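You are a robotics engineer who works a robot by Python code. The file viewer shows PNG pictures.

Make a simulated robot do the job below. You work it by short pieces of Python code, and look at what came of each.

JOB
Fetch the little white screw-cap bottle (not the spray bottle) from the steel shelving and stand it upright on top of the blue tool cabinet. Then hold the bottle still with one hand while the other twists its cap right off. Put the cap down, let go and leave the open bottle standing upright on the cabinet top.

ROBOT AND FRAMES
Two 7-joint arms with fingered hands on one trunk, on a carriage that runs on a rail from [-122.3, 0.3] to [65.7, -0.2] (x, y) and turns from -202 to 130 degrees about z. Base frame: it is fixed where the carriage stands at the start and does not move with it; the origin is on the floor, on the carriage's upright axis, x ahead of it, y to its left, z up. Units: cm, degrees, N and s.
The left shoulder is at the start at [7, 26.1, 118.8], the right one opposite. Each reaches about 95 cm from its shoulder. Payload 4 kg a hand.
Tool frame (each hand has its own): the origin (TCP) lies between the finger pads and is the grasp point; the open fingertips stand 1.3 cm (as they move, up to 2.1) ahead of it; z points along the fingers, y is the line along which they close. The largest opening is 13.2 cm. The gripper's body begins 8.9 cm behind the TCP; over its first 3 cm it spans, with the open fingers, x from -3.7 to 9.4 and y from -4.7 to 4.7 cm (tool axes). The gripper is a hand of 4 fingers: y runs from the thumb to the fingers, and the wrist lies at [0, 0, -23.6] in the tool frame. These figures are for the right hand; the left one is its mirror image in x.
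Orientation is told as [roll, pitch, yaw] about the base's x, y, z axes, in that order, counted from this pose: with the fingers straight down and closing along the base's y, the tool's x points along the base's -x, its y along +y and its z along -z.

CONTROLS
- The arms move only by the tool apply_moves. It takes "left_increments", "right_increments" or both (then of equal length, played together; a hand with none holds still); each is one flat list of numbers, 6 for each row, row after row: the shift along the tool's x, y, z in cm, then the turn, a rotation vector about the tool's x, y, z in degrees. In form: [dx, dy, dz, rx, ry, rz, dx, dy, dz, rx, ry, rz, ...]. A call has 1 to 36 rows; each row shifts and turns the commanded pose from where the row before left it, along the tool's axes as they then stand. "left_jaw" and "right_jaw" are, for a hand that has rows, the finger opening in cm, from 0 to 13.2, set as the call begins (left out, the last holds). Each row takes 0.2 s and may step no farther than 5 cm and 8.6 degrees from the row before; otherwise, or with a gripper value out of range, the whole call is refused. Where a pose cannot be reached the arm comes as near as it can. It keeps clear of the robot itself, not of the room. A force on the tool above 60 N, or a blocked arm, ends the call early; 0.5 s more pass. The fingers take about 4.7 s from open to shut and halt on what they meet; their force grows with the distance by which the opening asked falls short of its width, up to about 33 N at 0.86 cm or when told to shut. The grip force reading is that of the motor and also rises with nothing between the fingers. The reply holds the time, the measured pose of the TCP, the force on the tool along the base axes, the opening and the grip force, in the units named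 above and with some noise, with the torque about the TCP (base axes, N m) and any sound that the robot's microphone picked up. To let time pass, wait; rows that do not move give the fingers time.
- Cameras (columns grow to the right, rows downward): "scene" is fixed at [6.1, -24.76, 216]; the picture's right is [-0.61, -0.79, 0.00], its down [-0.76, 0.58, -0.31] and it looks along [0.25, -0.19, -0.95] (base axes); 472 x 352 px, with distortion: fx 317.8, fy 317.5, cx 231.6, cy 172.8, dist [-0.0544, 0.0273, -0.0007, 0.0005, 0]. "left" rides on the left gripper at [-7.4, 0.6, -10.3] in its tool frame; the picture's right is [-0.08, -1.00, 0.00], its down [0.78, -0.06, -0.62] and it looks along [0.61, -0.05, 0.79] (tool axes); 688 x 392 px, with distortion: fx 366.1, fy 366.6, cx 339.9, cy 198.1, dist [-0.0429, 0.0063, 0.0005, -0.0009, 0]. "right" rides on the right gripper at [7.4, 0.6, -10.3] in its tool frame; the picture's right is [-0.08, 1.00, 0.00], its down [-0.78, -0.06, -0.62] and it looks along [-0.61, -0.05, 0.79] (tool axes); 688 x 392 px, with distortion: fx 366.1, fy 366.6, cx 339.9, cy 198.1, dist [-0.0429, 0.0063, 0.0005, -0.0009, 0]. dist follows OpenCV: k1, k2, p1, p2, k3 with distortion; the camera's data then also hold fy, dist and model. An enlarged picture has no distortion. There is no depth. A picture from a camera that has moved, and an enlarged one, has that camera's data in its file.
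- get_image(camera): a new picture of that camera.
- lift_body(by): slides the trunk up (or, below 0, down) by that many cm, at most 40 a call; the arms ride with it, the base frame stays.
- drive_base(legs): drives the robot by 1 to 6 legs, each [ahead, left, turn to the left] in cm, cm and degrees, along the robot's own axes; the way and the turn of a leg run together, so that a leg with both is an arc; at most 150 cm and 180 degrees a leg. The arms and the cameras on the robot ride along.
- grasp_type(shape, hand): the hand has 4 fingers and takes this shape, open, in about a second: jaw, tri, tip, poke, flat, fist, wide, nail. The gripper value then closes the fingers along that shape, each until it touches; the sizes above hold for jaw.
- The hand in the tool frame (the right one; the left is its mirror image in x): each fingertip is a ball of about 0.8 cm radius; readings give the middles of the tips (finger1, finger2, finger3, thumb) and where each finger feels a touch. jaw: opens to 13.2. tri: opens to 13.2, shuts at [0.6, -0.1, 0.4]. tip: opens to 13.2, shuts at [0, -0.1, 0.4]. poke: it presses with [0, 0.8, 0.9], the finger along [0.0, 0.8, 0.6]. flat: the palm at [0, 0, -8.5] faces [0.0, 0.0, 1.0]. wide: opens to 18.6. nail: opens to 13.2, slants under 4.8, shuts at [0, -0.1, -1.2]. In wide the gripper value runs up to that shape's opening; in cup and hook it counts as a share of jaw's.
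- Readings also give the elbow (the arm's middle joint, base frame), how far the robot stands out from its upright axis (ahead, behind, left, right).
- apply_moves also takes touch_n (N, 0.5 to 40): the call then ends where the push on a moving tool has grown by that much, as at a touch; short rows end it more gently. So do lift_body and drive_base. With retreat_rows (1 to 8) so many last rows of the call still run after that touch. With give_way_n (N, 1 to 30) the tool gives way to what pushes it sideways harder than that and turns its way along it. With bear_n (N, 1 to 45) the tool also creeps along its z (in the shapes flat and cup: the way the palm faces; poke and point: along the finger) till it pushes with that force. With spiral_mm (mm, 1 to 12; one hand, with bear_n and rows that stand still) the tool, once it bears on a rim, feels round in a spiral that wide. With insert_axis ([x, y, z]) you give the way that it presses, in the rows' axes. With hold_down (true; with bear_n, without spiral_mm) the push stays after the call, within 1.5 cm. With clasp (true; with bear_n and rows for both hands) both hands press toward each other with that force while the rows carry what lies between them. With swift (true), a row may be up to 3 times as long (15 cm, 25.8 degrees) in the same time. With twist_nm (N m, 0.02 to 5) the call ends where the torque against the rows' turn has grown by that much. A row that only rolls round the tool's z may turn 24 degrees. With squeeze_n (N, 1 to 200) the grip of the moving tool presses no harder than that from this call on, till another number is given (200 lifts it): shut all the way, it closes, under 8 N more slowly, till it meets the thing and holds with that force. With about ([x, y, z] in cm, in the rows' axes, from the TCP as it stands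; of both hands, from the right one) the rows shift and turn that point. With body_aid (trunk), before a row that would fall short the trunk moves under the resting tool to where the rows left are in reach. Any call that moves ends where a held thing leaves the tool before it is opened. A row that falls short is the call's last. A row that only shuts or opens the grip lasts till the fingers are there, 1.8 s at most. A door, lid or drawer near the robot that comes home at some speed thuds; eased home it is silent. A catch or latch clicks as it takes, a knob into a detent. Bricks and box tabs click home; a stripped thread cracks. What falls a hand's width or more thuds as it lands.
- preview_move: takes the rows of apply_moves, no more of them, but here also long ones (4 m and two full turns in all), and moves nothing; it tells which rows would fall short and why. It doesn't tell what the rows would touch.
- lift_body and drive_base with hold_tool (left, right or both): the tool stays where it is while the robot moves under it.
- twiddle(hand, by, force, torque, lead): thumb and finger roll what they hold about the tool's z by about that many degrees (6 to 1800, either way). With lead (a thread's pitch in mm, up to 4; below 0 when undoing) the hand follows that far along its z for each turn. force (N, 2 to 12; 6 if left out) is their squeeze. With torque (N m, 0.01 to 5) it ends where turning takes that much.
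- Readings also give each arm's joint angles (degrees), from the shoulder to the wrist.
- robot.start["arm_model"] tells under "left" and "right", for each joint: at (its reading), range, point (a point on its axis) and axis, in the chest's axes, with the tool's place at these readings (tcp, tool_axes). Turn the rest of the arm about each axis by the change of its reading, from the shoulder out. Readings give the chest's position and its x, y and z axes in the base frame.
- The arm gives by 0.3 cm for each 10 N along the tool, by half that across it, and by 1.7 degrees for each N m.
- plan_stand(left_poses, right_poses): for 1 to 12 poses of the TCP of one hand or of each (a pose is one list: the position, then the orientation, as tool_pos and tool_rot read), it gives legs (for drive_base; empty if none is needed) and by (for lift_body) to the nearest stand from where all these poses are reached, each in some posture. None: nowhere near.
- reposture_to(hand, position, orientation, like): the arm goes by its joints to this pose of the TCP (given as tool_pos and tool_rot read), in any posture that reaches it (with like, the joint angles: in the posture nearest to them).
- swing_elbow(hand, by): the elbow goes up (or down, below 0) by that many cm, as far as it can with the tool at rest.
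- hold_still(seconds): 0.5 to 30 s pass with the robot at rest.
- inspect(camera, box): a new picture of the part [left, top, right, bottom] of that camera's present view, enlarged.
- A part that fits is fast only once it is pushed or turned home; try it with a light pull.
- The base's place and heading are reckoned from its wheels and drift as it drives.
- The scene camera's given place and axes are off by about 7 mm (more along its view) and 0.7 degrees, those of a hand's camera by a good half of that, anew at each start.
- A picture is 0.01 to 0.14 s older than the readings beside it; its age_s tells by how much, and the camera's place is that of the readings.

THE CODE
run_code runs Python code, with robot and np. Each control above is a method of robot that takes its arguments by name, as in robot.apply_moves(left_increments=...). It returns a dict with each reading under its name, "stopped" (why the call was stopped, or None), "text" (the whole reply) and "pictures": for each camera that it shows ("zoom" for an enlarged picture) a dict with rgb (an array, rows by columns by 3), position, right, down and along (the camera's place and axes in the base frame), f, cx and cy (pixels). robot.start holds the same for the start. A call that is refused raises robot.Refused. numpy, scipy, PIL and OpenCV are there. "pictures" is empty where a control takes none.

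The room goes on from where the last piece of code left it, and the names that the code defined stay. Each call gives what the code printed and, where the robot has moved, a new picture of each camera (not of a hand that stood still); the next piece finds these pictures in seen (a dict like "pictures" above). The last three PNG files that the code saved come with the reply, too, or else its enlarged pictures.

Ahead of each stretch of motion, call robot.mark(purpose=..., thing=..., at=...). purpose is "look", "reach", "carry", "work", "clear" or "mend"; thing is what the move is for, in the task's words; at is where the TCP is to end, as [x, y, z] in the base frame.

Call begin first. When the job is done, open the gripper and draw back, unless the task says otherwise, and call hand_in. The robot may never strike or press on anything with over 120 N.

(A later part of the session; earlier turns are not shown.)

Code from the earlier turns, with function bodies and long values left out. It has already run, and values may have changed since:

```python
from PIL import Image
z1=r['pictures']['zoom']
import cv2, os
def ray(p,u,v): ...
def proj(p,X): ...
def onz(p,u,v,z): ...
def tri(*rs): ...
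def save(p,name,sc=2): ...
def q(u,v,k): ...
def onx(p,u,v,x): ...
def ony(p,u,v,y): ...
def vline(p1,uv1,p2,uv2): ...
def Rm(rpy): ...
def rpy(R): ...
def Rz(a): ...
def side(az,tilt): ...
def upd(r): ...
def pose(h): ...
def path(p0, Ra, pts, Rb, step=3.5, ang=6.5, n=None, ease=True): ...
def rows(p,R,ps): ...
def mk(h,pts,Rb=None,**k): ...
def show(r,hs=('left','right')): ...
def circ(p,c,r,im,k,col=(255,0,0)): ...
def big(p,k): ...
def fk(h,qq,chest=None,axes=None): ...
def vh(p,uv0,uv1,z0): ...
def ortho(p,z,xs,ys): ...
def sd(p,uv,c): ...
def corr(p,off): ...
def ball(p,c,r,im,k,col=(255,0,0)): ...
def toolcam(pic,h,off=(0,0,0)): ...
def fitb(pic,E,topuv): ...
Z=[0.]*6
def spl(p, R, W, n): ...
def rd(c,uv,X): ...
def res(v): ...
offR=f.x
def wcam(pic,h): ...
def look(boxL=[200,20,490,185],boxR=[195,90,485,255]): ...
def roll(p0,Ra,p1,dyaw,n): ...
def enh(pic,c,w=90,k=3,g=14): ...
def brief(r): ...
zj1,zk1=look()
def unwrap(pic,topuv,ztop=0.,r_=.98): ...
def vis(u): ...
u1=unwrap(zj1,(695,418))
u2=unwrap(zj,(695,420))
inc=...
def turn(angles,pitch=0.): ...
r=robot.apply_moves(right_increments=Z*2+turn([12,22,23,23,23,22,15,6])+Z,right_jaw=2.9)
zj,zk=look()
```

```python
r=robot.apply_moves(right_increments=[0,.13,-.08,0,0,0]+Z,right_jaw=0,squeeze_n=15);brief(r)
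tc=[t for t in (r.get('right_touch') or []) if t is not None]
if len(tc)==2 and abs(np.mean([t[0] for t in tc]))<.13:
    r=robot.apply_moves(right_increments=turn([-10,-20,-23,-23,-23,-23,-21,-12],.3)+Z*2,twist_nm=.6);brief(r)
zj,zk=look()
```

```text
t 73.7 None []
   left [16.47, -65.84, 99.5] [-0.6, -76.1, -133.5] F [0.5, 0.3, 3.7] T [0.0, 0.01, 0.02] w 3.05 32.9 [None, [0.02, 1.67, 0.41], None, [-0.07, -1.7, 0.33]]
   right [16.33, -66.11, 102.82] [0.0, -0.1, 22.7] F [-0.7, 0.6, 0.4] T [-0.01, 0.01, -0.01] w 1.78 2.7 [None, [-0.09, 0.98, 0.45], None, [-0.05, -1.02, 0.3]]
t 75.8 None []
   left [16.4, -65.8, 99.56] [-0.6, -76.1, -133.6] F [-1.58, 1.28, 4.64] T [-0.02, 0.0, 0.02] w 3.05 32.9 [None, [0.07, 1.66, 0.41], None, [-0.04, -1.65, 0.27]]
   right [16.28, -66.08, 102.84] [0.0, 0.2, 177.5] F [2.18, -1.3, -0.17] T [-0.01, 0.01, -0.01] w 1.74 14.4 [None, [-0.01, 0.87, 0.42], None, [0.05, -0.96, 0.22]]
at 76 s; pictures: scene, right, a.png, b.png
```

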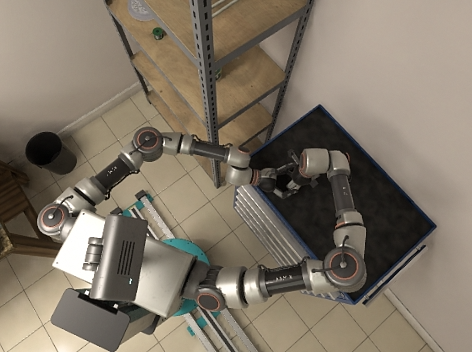

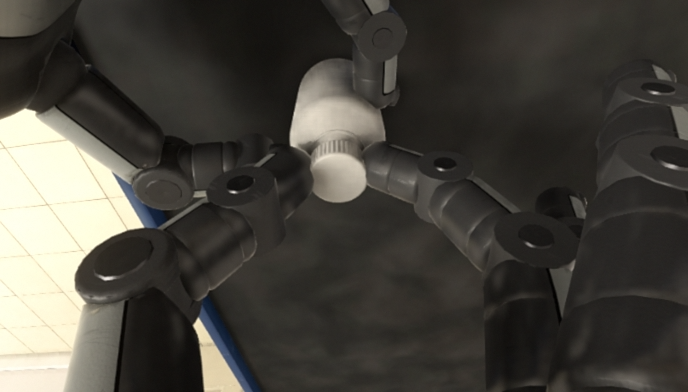

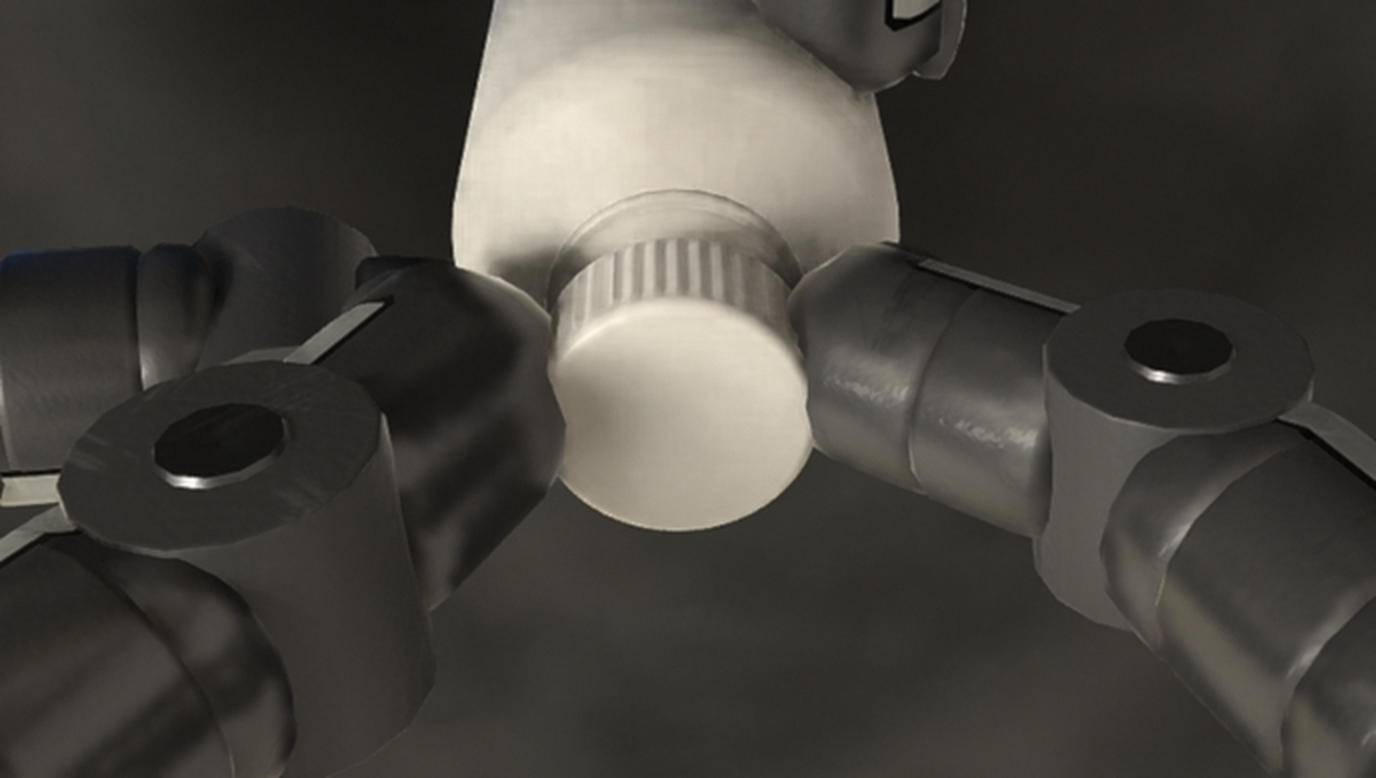

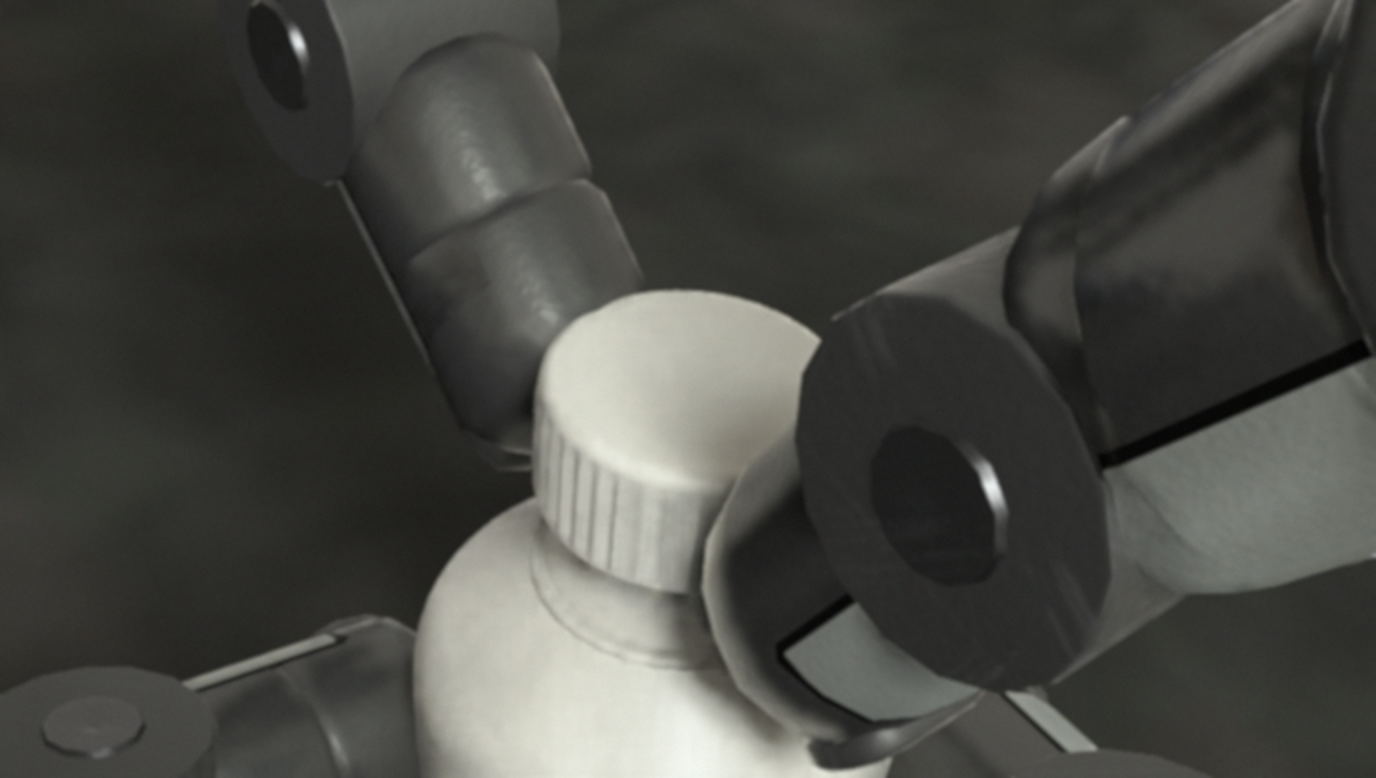

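```python
r=robot.apply_moves(right_increments=Z*2+turn([12,22,23,23,23,23,19,10]),right_jaw=2.8);brief(r)
zj1,zk1=look()
r=robot.apply_moves(right_increments=[-.04,-.04,-.06,0,0,0]+Z*2,right_jaw=0,squeeze_n=15);brief(r)
tc=[t for t in (r.get('right_touch') or []) if t is not None]
if len(tc)==2 and abs(np.mean([t[0] for t in tc]))<.14:
    r=robot.apply_moves(right_increments=turn([-10,-20,-23,-23,-23,-23,-21,-12],.45)+Z*2,twist_nm=.6);brief(r)
zj,zk=look();save(zk1,'c.png',1)
```

```text
t 79.1 None []
   left [16.43, -65.97, 99.53] [-0.8, -76.1, -133.5] F [-0.5, 0.4, 5.3] T [-0.01, 0.05, 0.02] w 3.05 32.7 [None, [0.04, 1.69, 0.39], None, [-0.02, -1.69, 0.34]]
   right [16.26, -66.06, 102.89] [-0.1, 0.0, 22.5] F [0.1, 0.5, -0.1] T [-0.01, -0.04, 0.03] w 2.77 0.1 None
t 81.0 None []
   left [16.43, -65.97, 99.52] [-0.7, -76.0, -133.7] F [0.13, 0.58, 4.55] T [0.0, 0.01, -0.03] w 3.05 33.0 [None, [0.01, 1.67, 0.42], None, [0.01, -1.61, 0.32]]
   right [16.32, -66.14, 102.86] [0.0, -0.1, 22.7] F [-0.19, -0.38, -0.24] T [0.02, 0.03, 0.04] w 1.55 15.1 [None, [-0.01, 0.99, 0.47], None, [0.05, -1.01, 0.36]]
t 83.2 None []
   left [16.43, -65.98, 99.52] [-0.8, -76.1, -133.5] F [-0.2, 0.03, 4.46] T [-0.01, 0.01, 0.03] w 3.05 32.7 [None, [0.07, 1.68, 0.37], None, [0.01, -1.72, 0.33]]
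   right [16.38, -66.07, 103.14] [0.1, 0.0, 177.6] F [-0.47, -0.29, -0.1] T [0.01, 0.0, -0.03] w 1.57 15.3 [None, [0.01, 0.98, 0.44], None, [-0.01, -0.95, 0.27]]
at 83 s; pictures: scene, right, a.png, b.png, c.png
```

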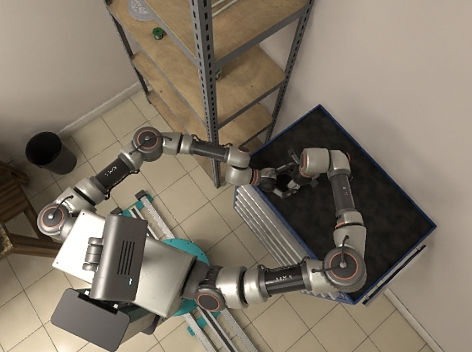

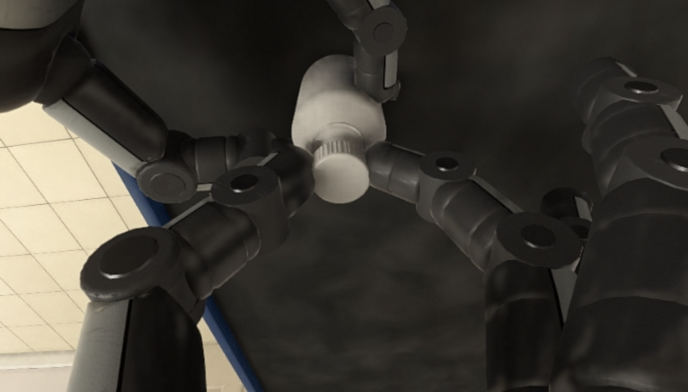

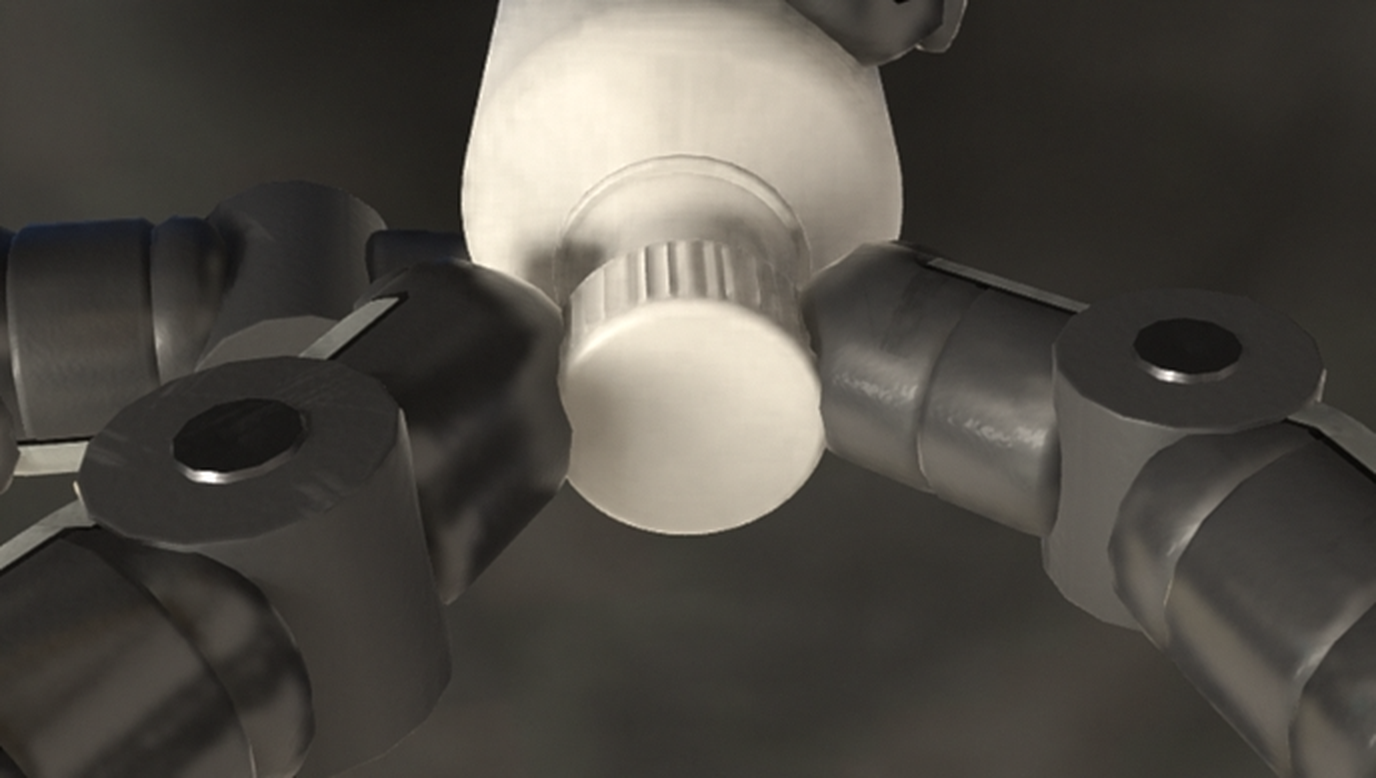

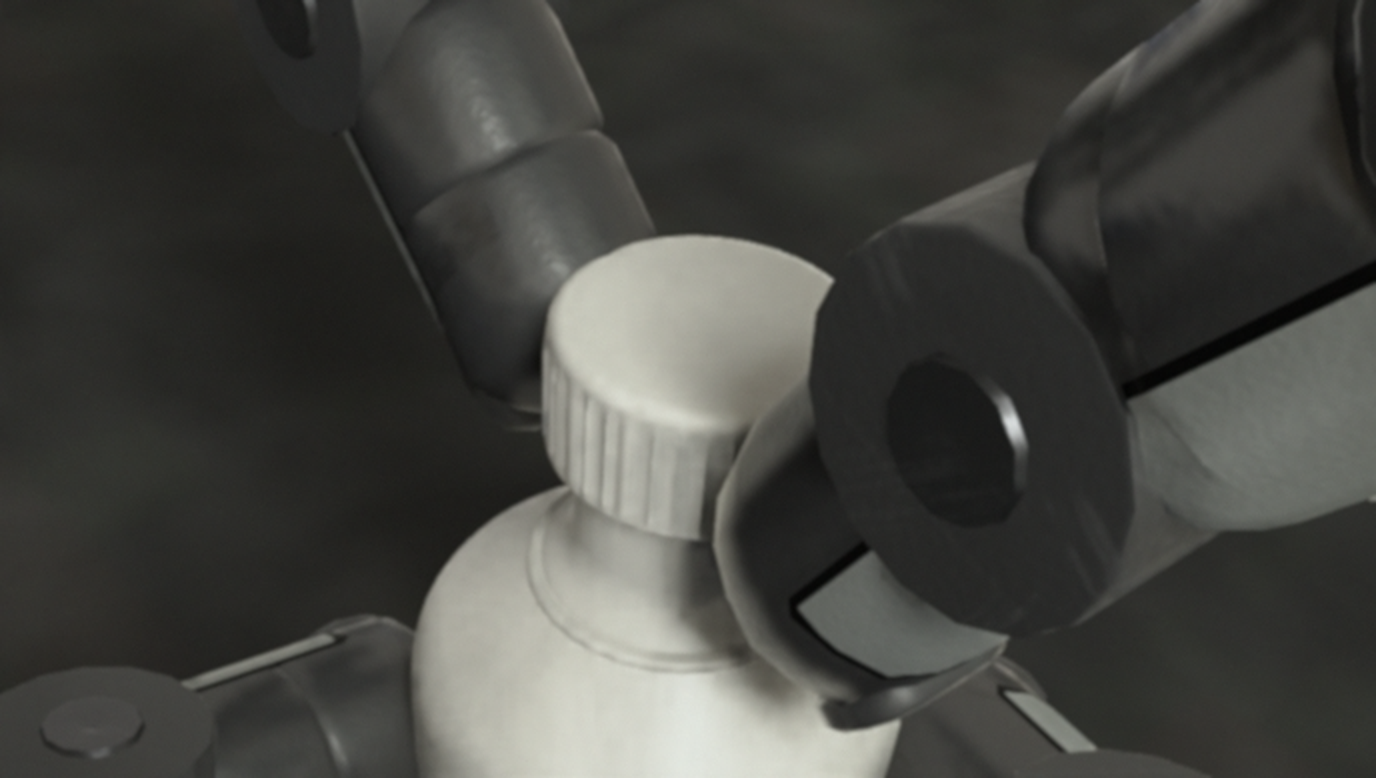

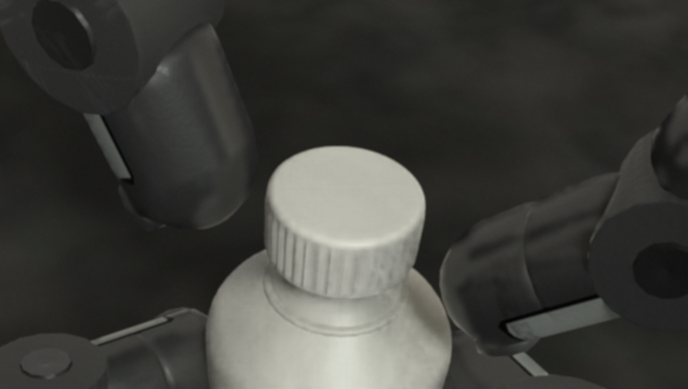

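```python
robot.mark(purpose='carry',thing='cap of the little white bottle',at=[5,-70,97.2])
r=robot.apply_moves(right_increments=sum([[0,0,-d,0,0,0] for d in (.15,.25,.4,.5,.5,.5)],[]),touch_n=3);brief(r)
zj,zk=look(boxL=[170,0,520,200],boxR=[165,30,515,230])
```

```text
t 84.9 None []
   left [16.43, -65.98, 99.53] [-0.6, -76.2, -133.5] F [0.3, -0.8, 4.3] T [0.0, 0.02, 0.02] w 3.05 32.8 [None, [-0.01, 1.71, 0.41], None, [0.03, -1.72, 0.29]]
   right [16.25, -66.0, 105.48] [0.1, 0.1, 177.4] F [0.6, -0.2, 0.4] T [-0.01, 0.0, 0.0] w 1.57 15.0 [None, [0.02, 1.02, 0.4], None, [-0.03, -0.94, 0.31]]
at 85 s; pictures: scene, right, a.png, b.png
```

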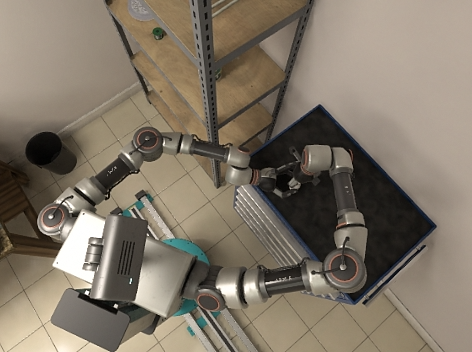

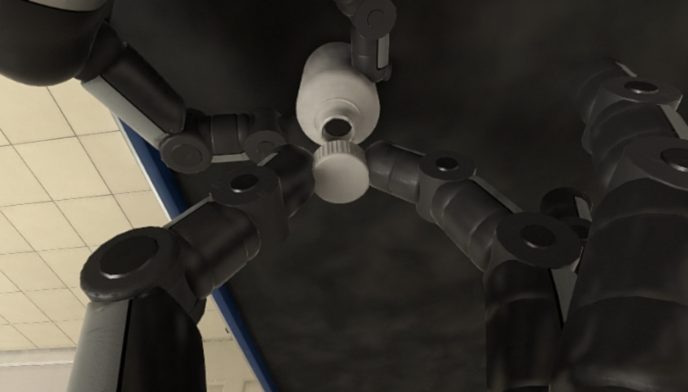

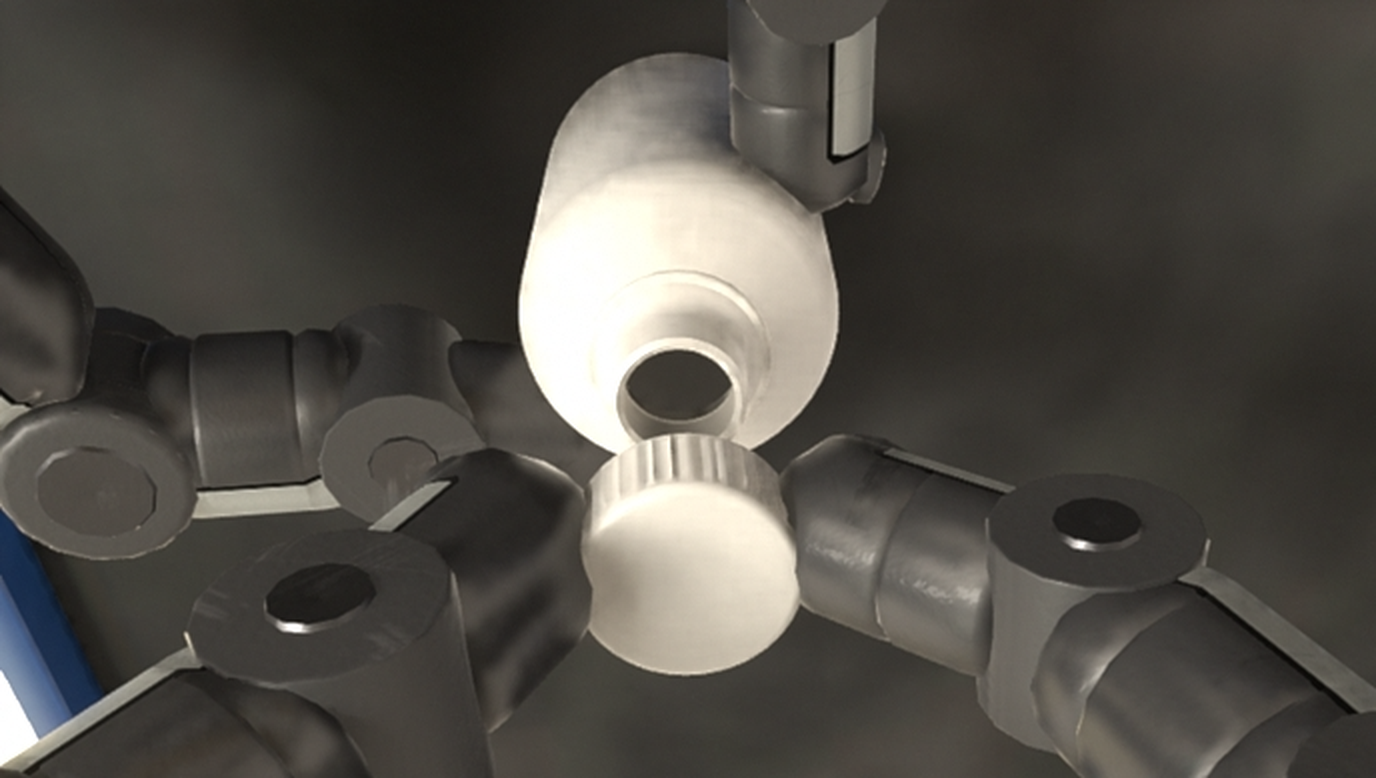

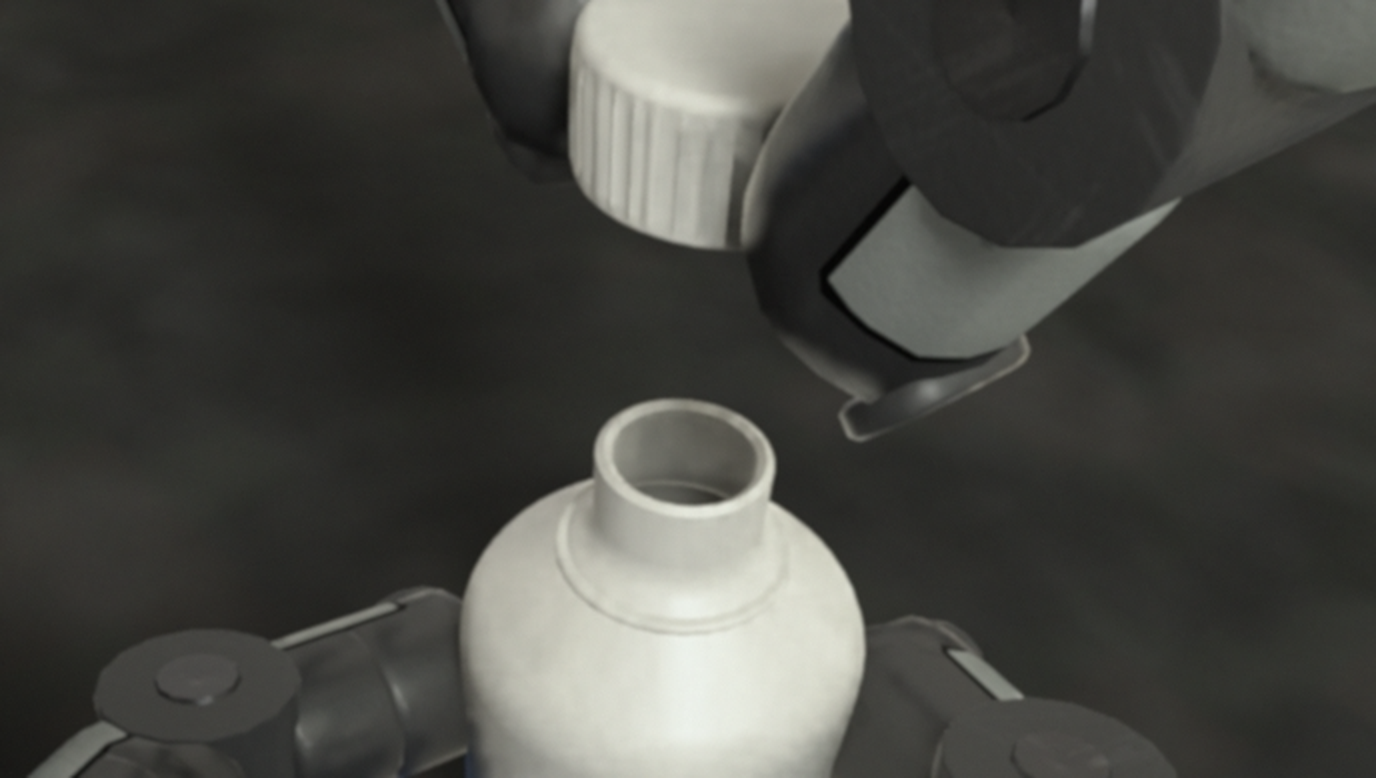

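```python
robot.mark(purpose='carry',thing='cap of the little white bottle',at=[5,-71,97.4])
r=robot.apply_moves(right_increments=mk('right',[[10,-68.8,107.5],[5,-71,106],[5,-71,98.5]],Rm([0,0,165]),step=2.4));brief(r)
r=robot.apply_moves(right_increments=[0,0,.4,0,0,0]*2+[0,0,.15,0,0,0]*7,touch_n=2.5);brief(r)
zj,zk=look(boxL=[300,0,650,200],boxR=[165,60,515,260])
```

```text
t 87.3 None []
   left [16.44, -65.98, 99.52] [-0.7, -76.1, -133.5] F [-0.2, -1.5, 4.9] T [-0.03, 0.03, 0.04] w 3.05 33.0 [None, [0.04, 1.69, 0.41], None, [-0.03, -1.71, 0.24]]
   right [5.09, -71.04, 98.42] [-0.5, -0.1, 165.1] F [0.1, 0.3, 0.0] T [0.01, 0.02, 0.05] w 1.57 14.9 [None, [-0.06, 1.05, 0.48], None, [-0.01, -0.85, 0.32]]
t 89.1 stopped in row 6 (right hand): the force on the tool changed by as much as was asked; the commanded pose now lies on the row's line, as far along as the tool got []
   left [16.45, -65.96, 99.55] [-0.7, -76.0, -133.6] F [0.0, -0.6, 1.5] T [0.0, -0.02, 0.0] w 3.05 33.3 [None, [0.01, 1.68, 0.44], None, [0.0, -1.7, 0.32]]
   right [5.08, -71.05, 97.42] [-0.5, -0.1, 165.1] F [0.4, -0.9, 0.9] T [0.0, -0.04, -0.01] w 1.58 15.2 [None, [-0.02, 1.01, 0.43], None, [0.05, -0.91, 0.17]]
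at 89 s; pictures: scene, right, a.png, b.png
```

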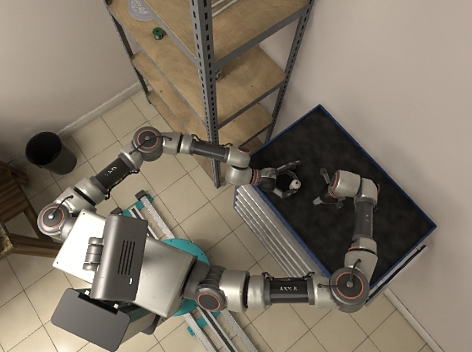

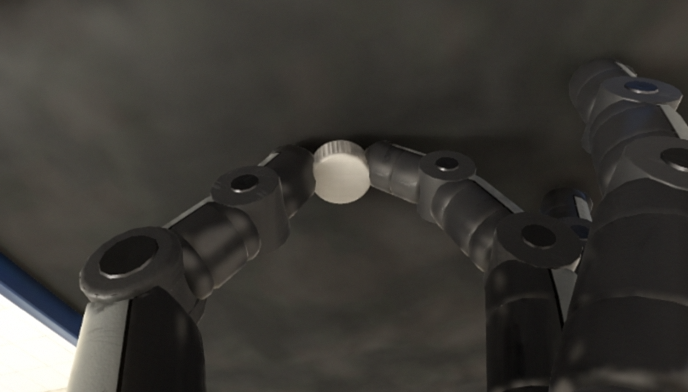

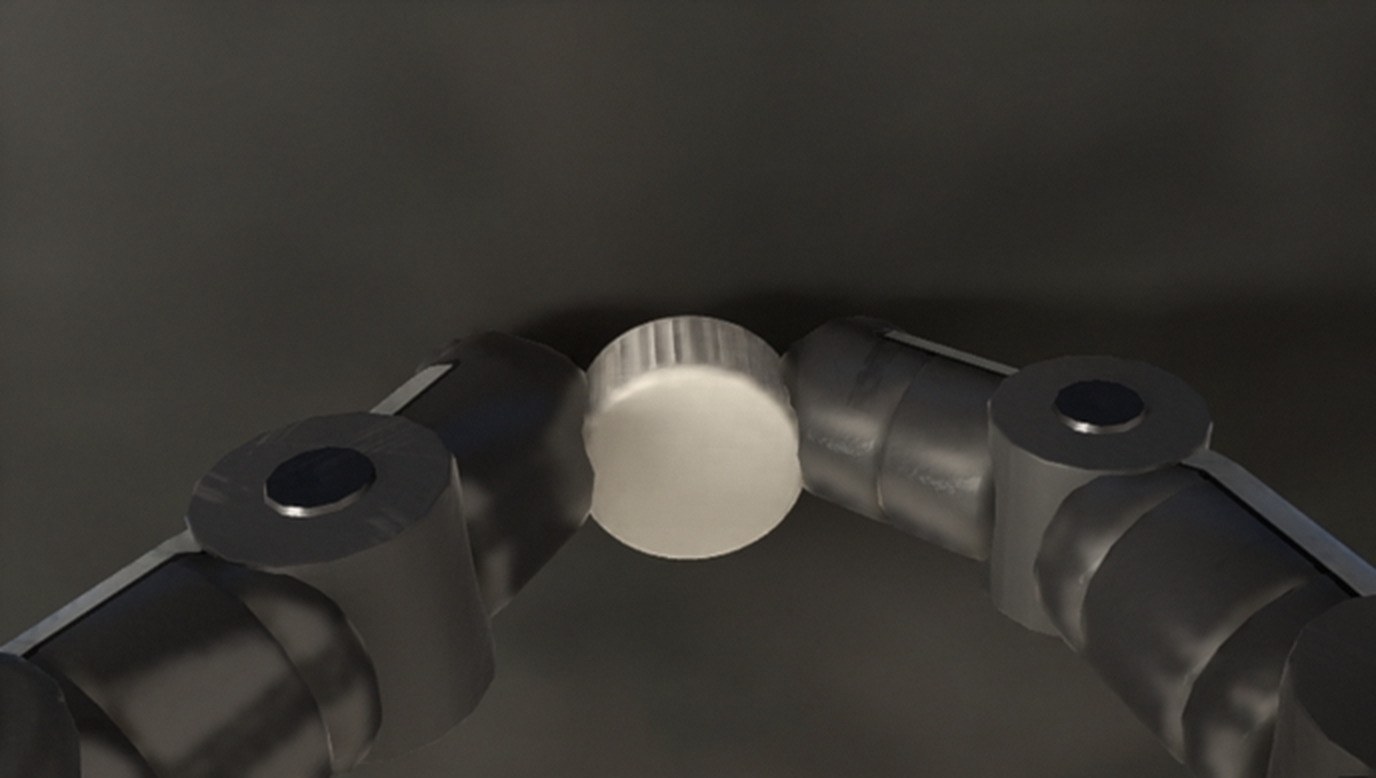

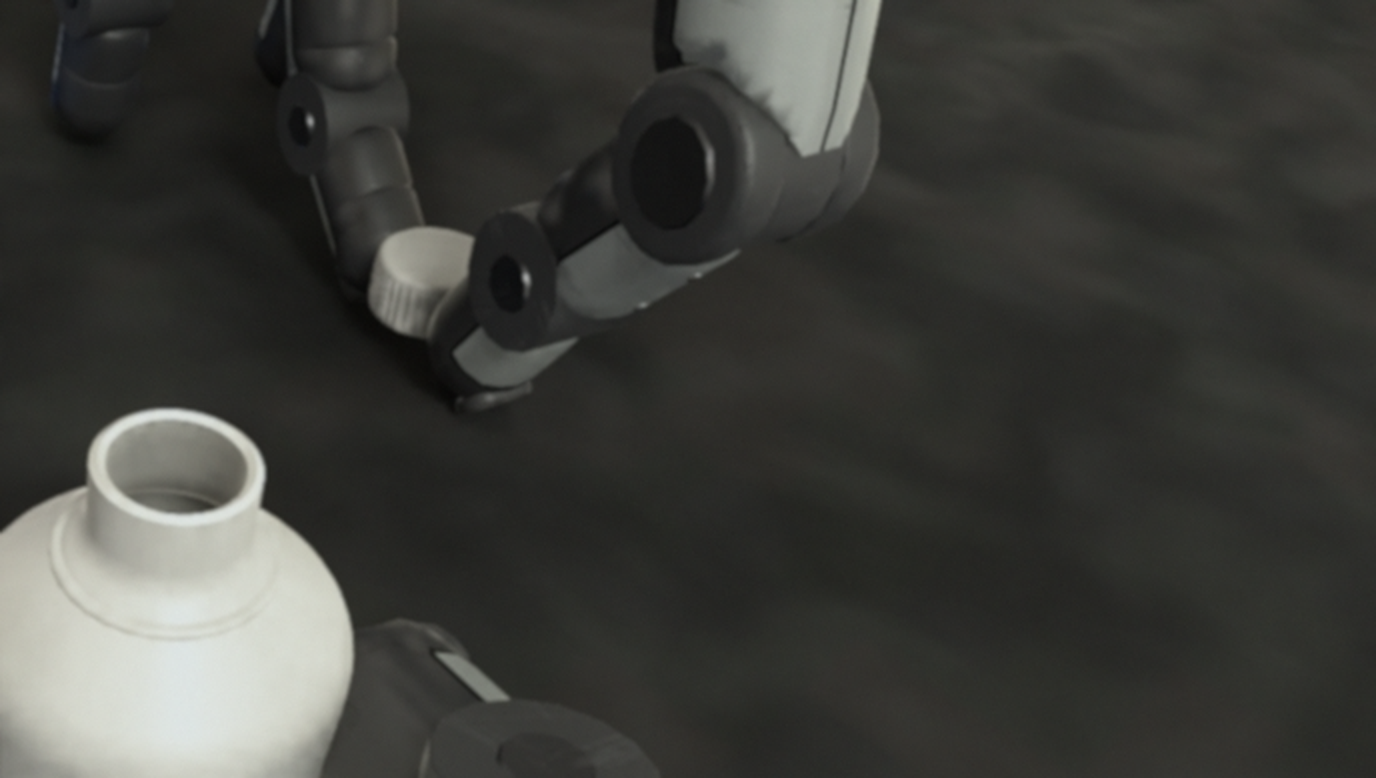

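```python
robot.mark(purpose='clear',thing='cap and open little white bottle',at=[2,-71,114])
r=robot.apply_moves(right_increments=[0,0,-.06,0,0,0]+Z*2,right_jaw=4.0);brief(r)
pL,RL=pose('left')
incR=mk('right',[[5,-71,106],[2,-71,114]],n=14)
incL=Z*5+mk('left',[pL-RL[:,2]*6,pL-RL[:,2]*13+[0,0,5]],n=9)
r=robot.apply_moves(right_increments=incR,right_jaw=8,left_increments=incL,left_jaw=9);brief(r)
zs3=robot.inspect(camera='scene',box=[250,140,370,230])['pictures']['zoom'];save(zs3,'a.png',2)
zs4=robot.inspect(camera='scene',box=[110,0,260,112])['pictures']['zoom'];save(np.hstack([z1['rgb'],zs4['rgb']]),'b.png',1.5)
zl5=robot.inspect(camera='left',box=[230,0,500,154])['pictures']['zoom'];save(zl5,'c.png',1.5)
```

```text
t 92.0 None []
   left [16.45, -65.95, 99.55] [-0.7, -76.0, -133.6] F [0.17, -0.04, 0.31] T [0.01, 0.0, 0.02] w 3.05 32.7 [None, [0.02, 1.68, 0.35], None, [-0.05, -1.74, 0.35]]
   right [5.05, -71.08, 97.46] [-0.2, 0.0, 165.1] F [-0.08, -0.87, 2.57] T [-0.06, 0.01, 0.02] w 3.82 0.0 [None, [-0.01, 2.66, 1.48], None, None]
t 95.2 None []
   left [25.53, -56.86, 107.74] [-0.7, -76.0, -133.5] F [-0.4, 0.2, 0.4] T [0.03, 0.02, 0.01] w 9.03 0.1 None
   right [1.93, -71.1, 113.97] [-0.5, 0.1, 165.1] F [0.1, 0.8, -1.0] T [-0.01, 0.0, -0.01] w 7.81 0.1 None
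at 95 s; pictures: scene, right, left, a.png, b.png, c.png
```

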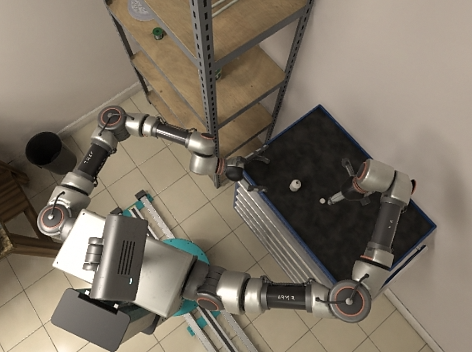

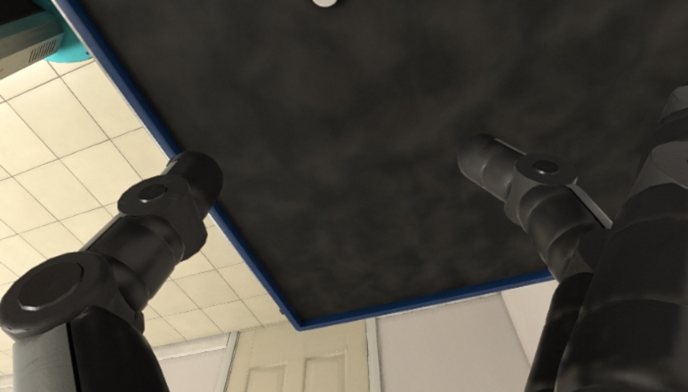

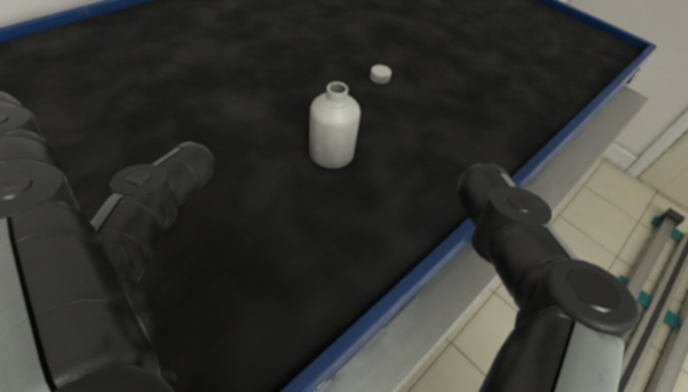

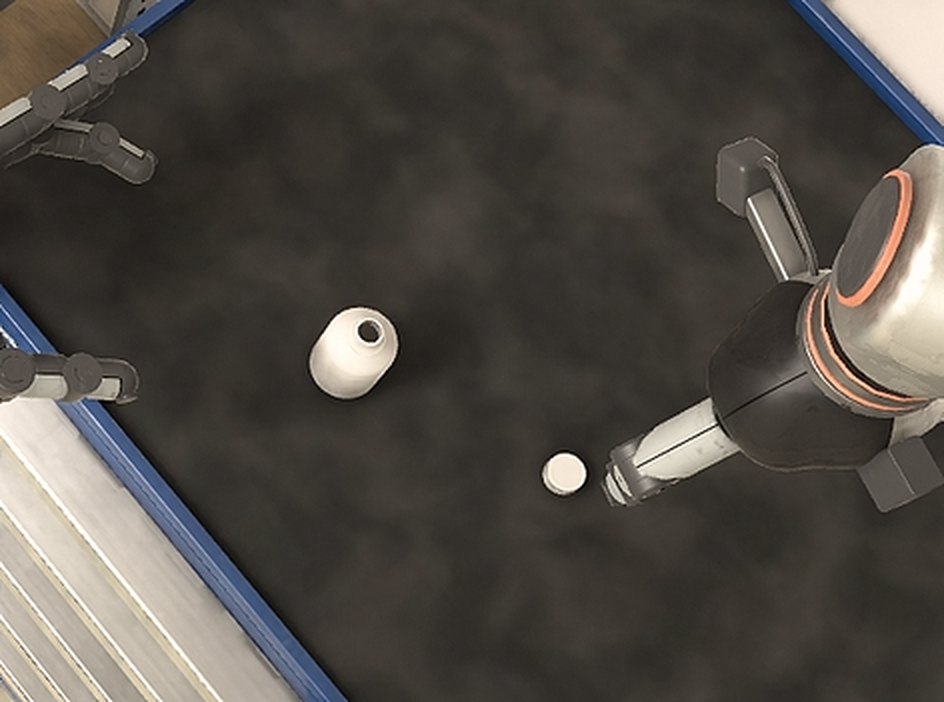

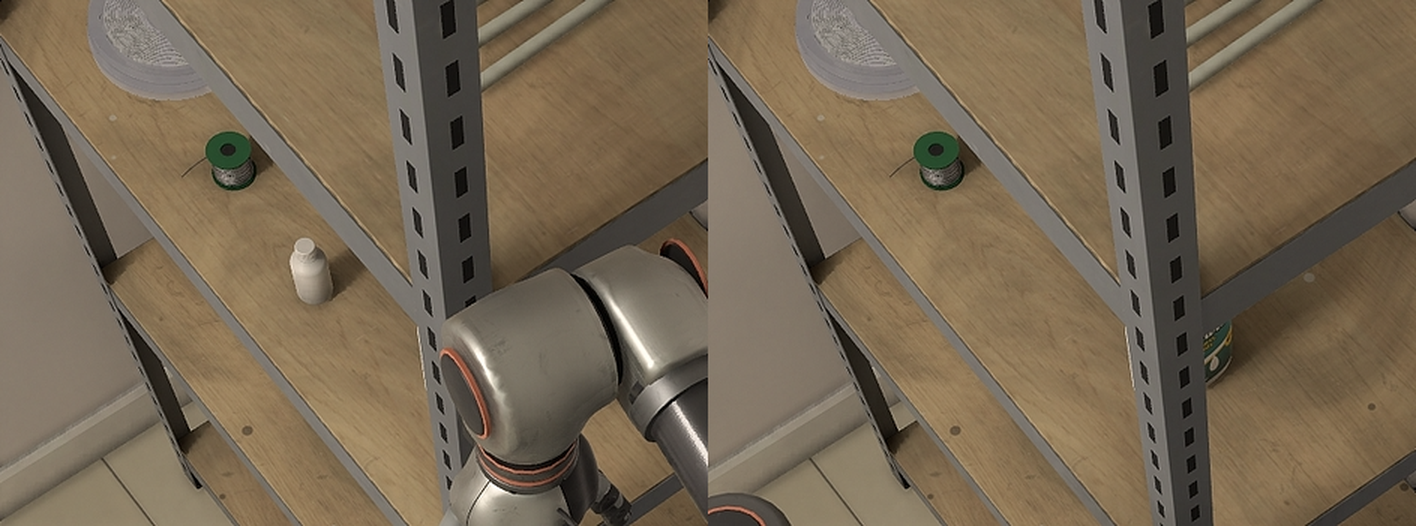

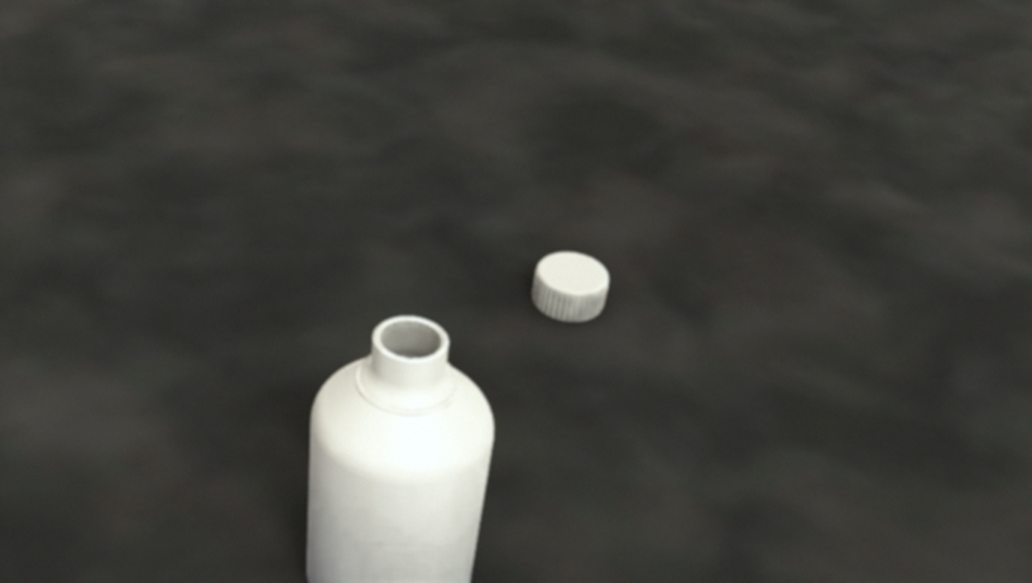

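Request:
hand_in()

```text
Handed in.
```

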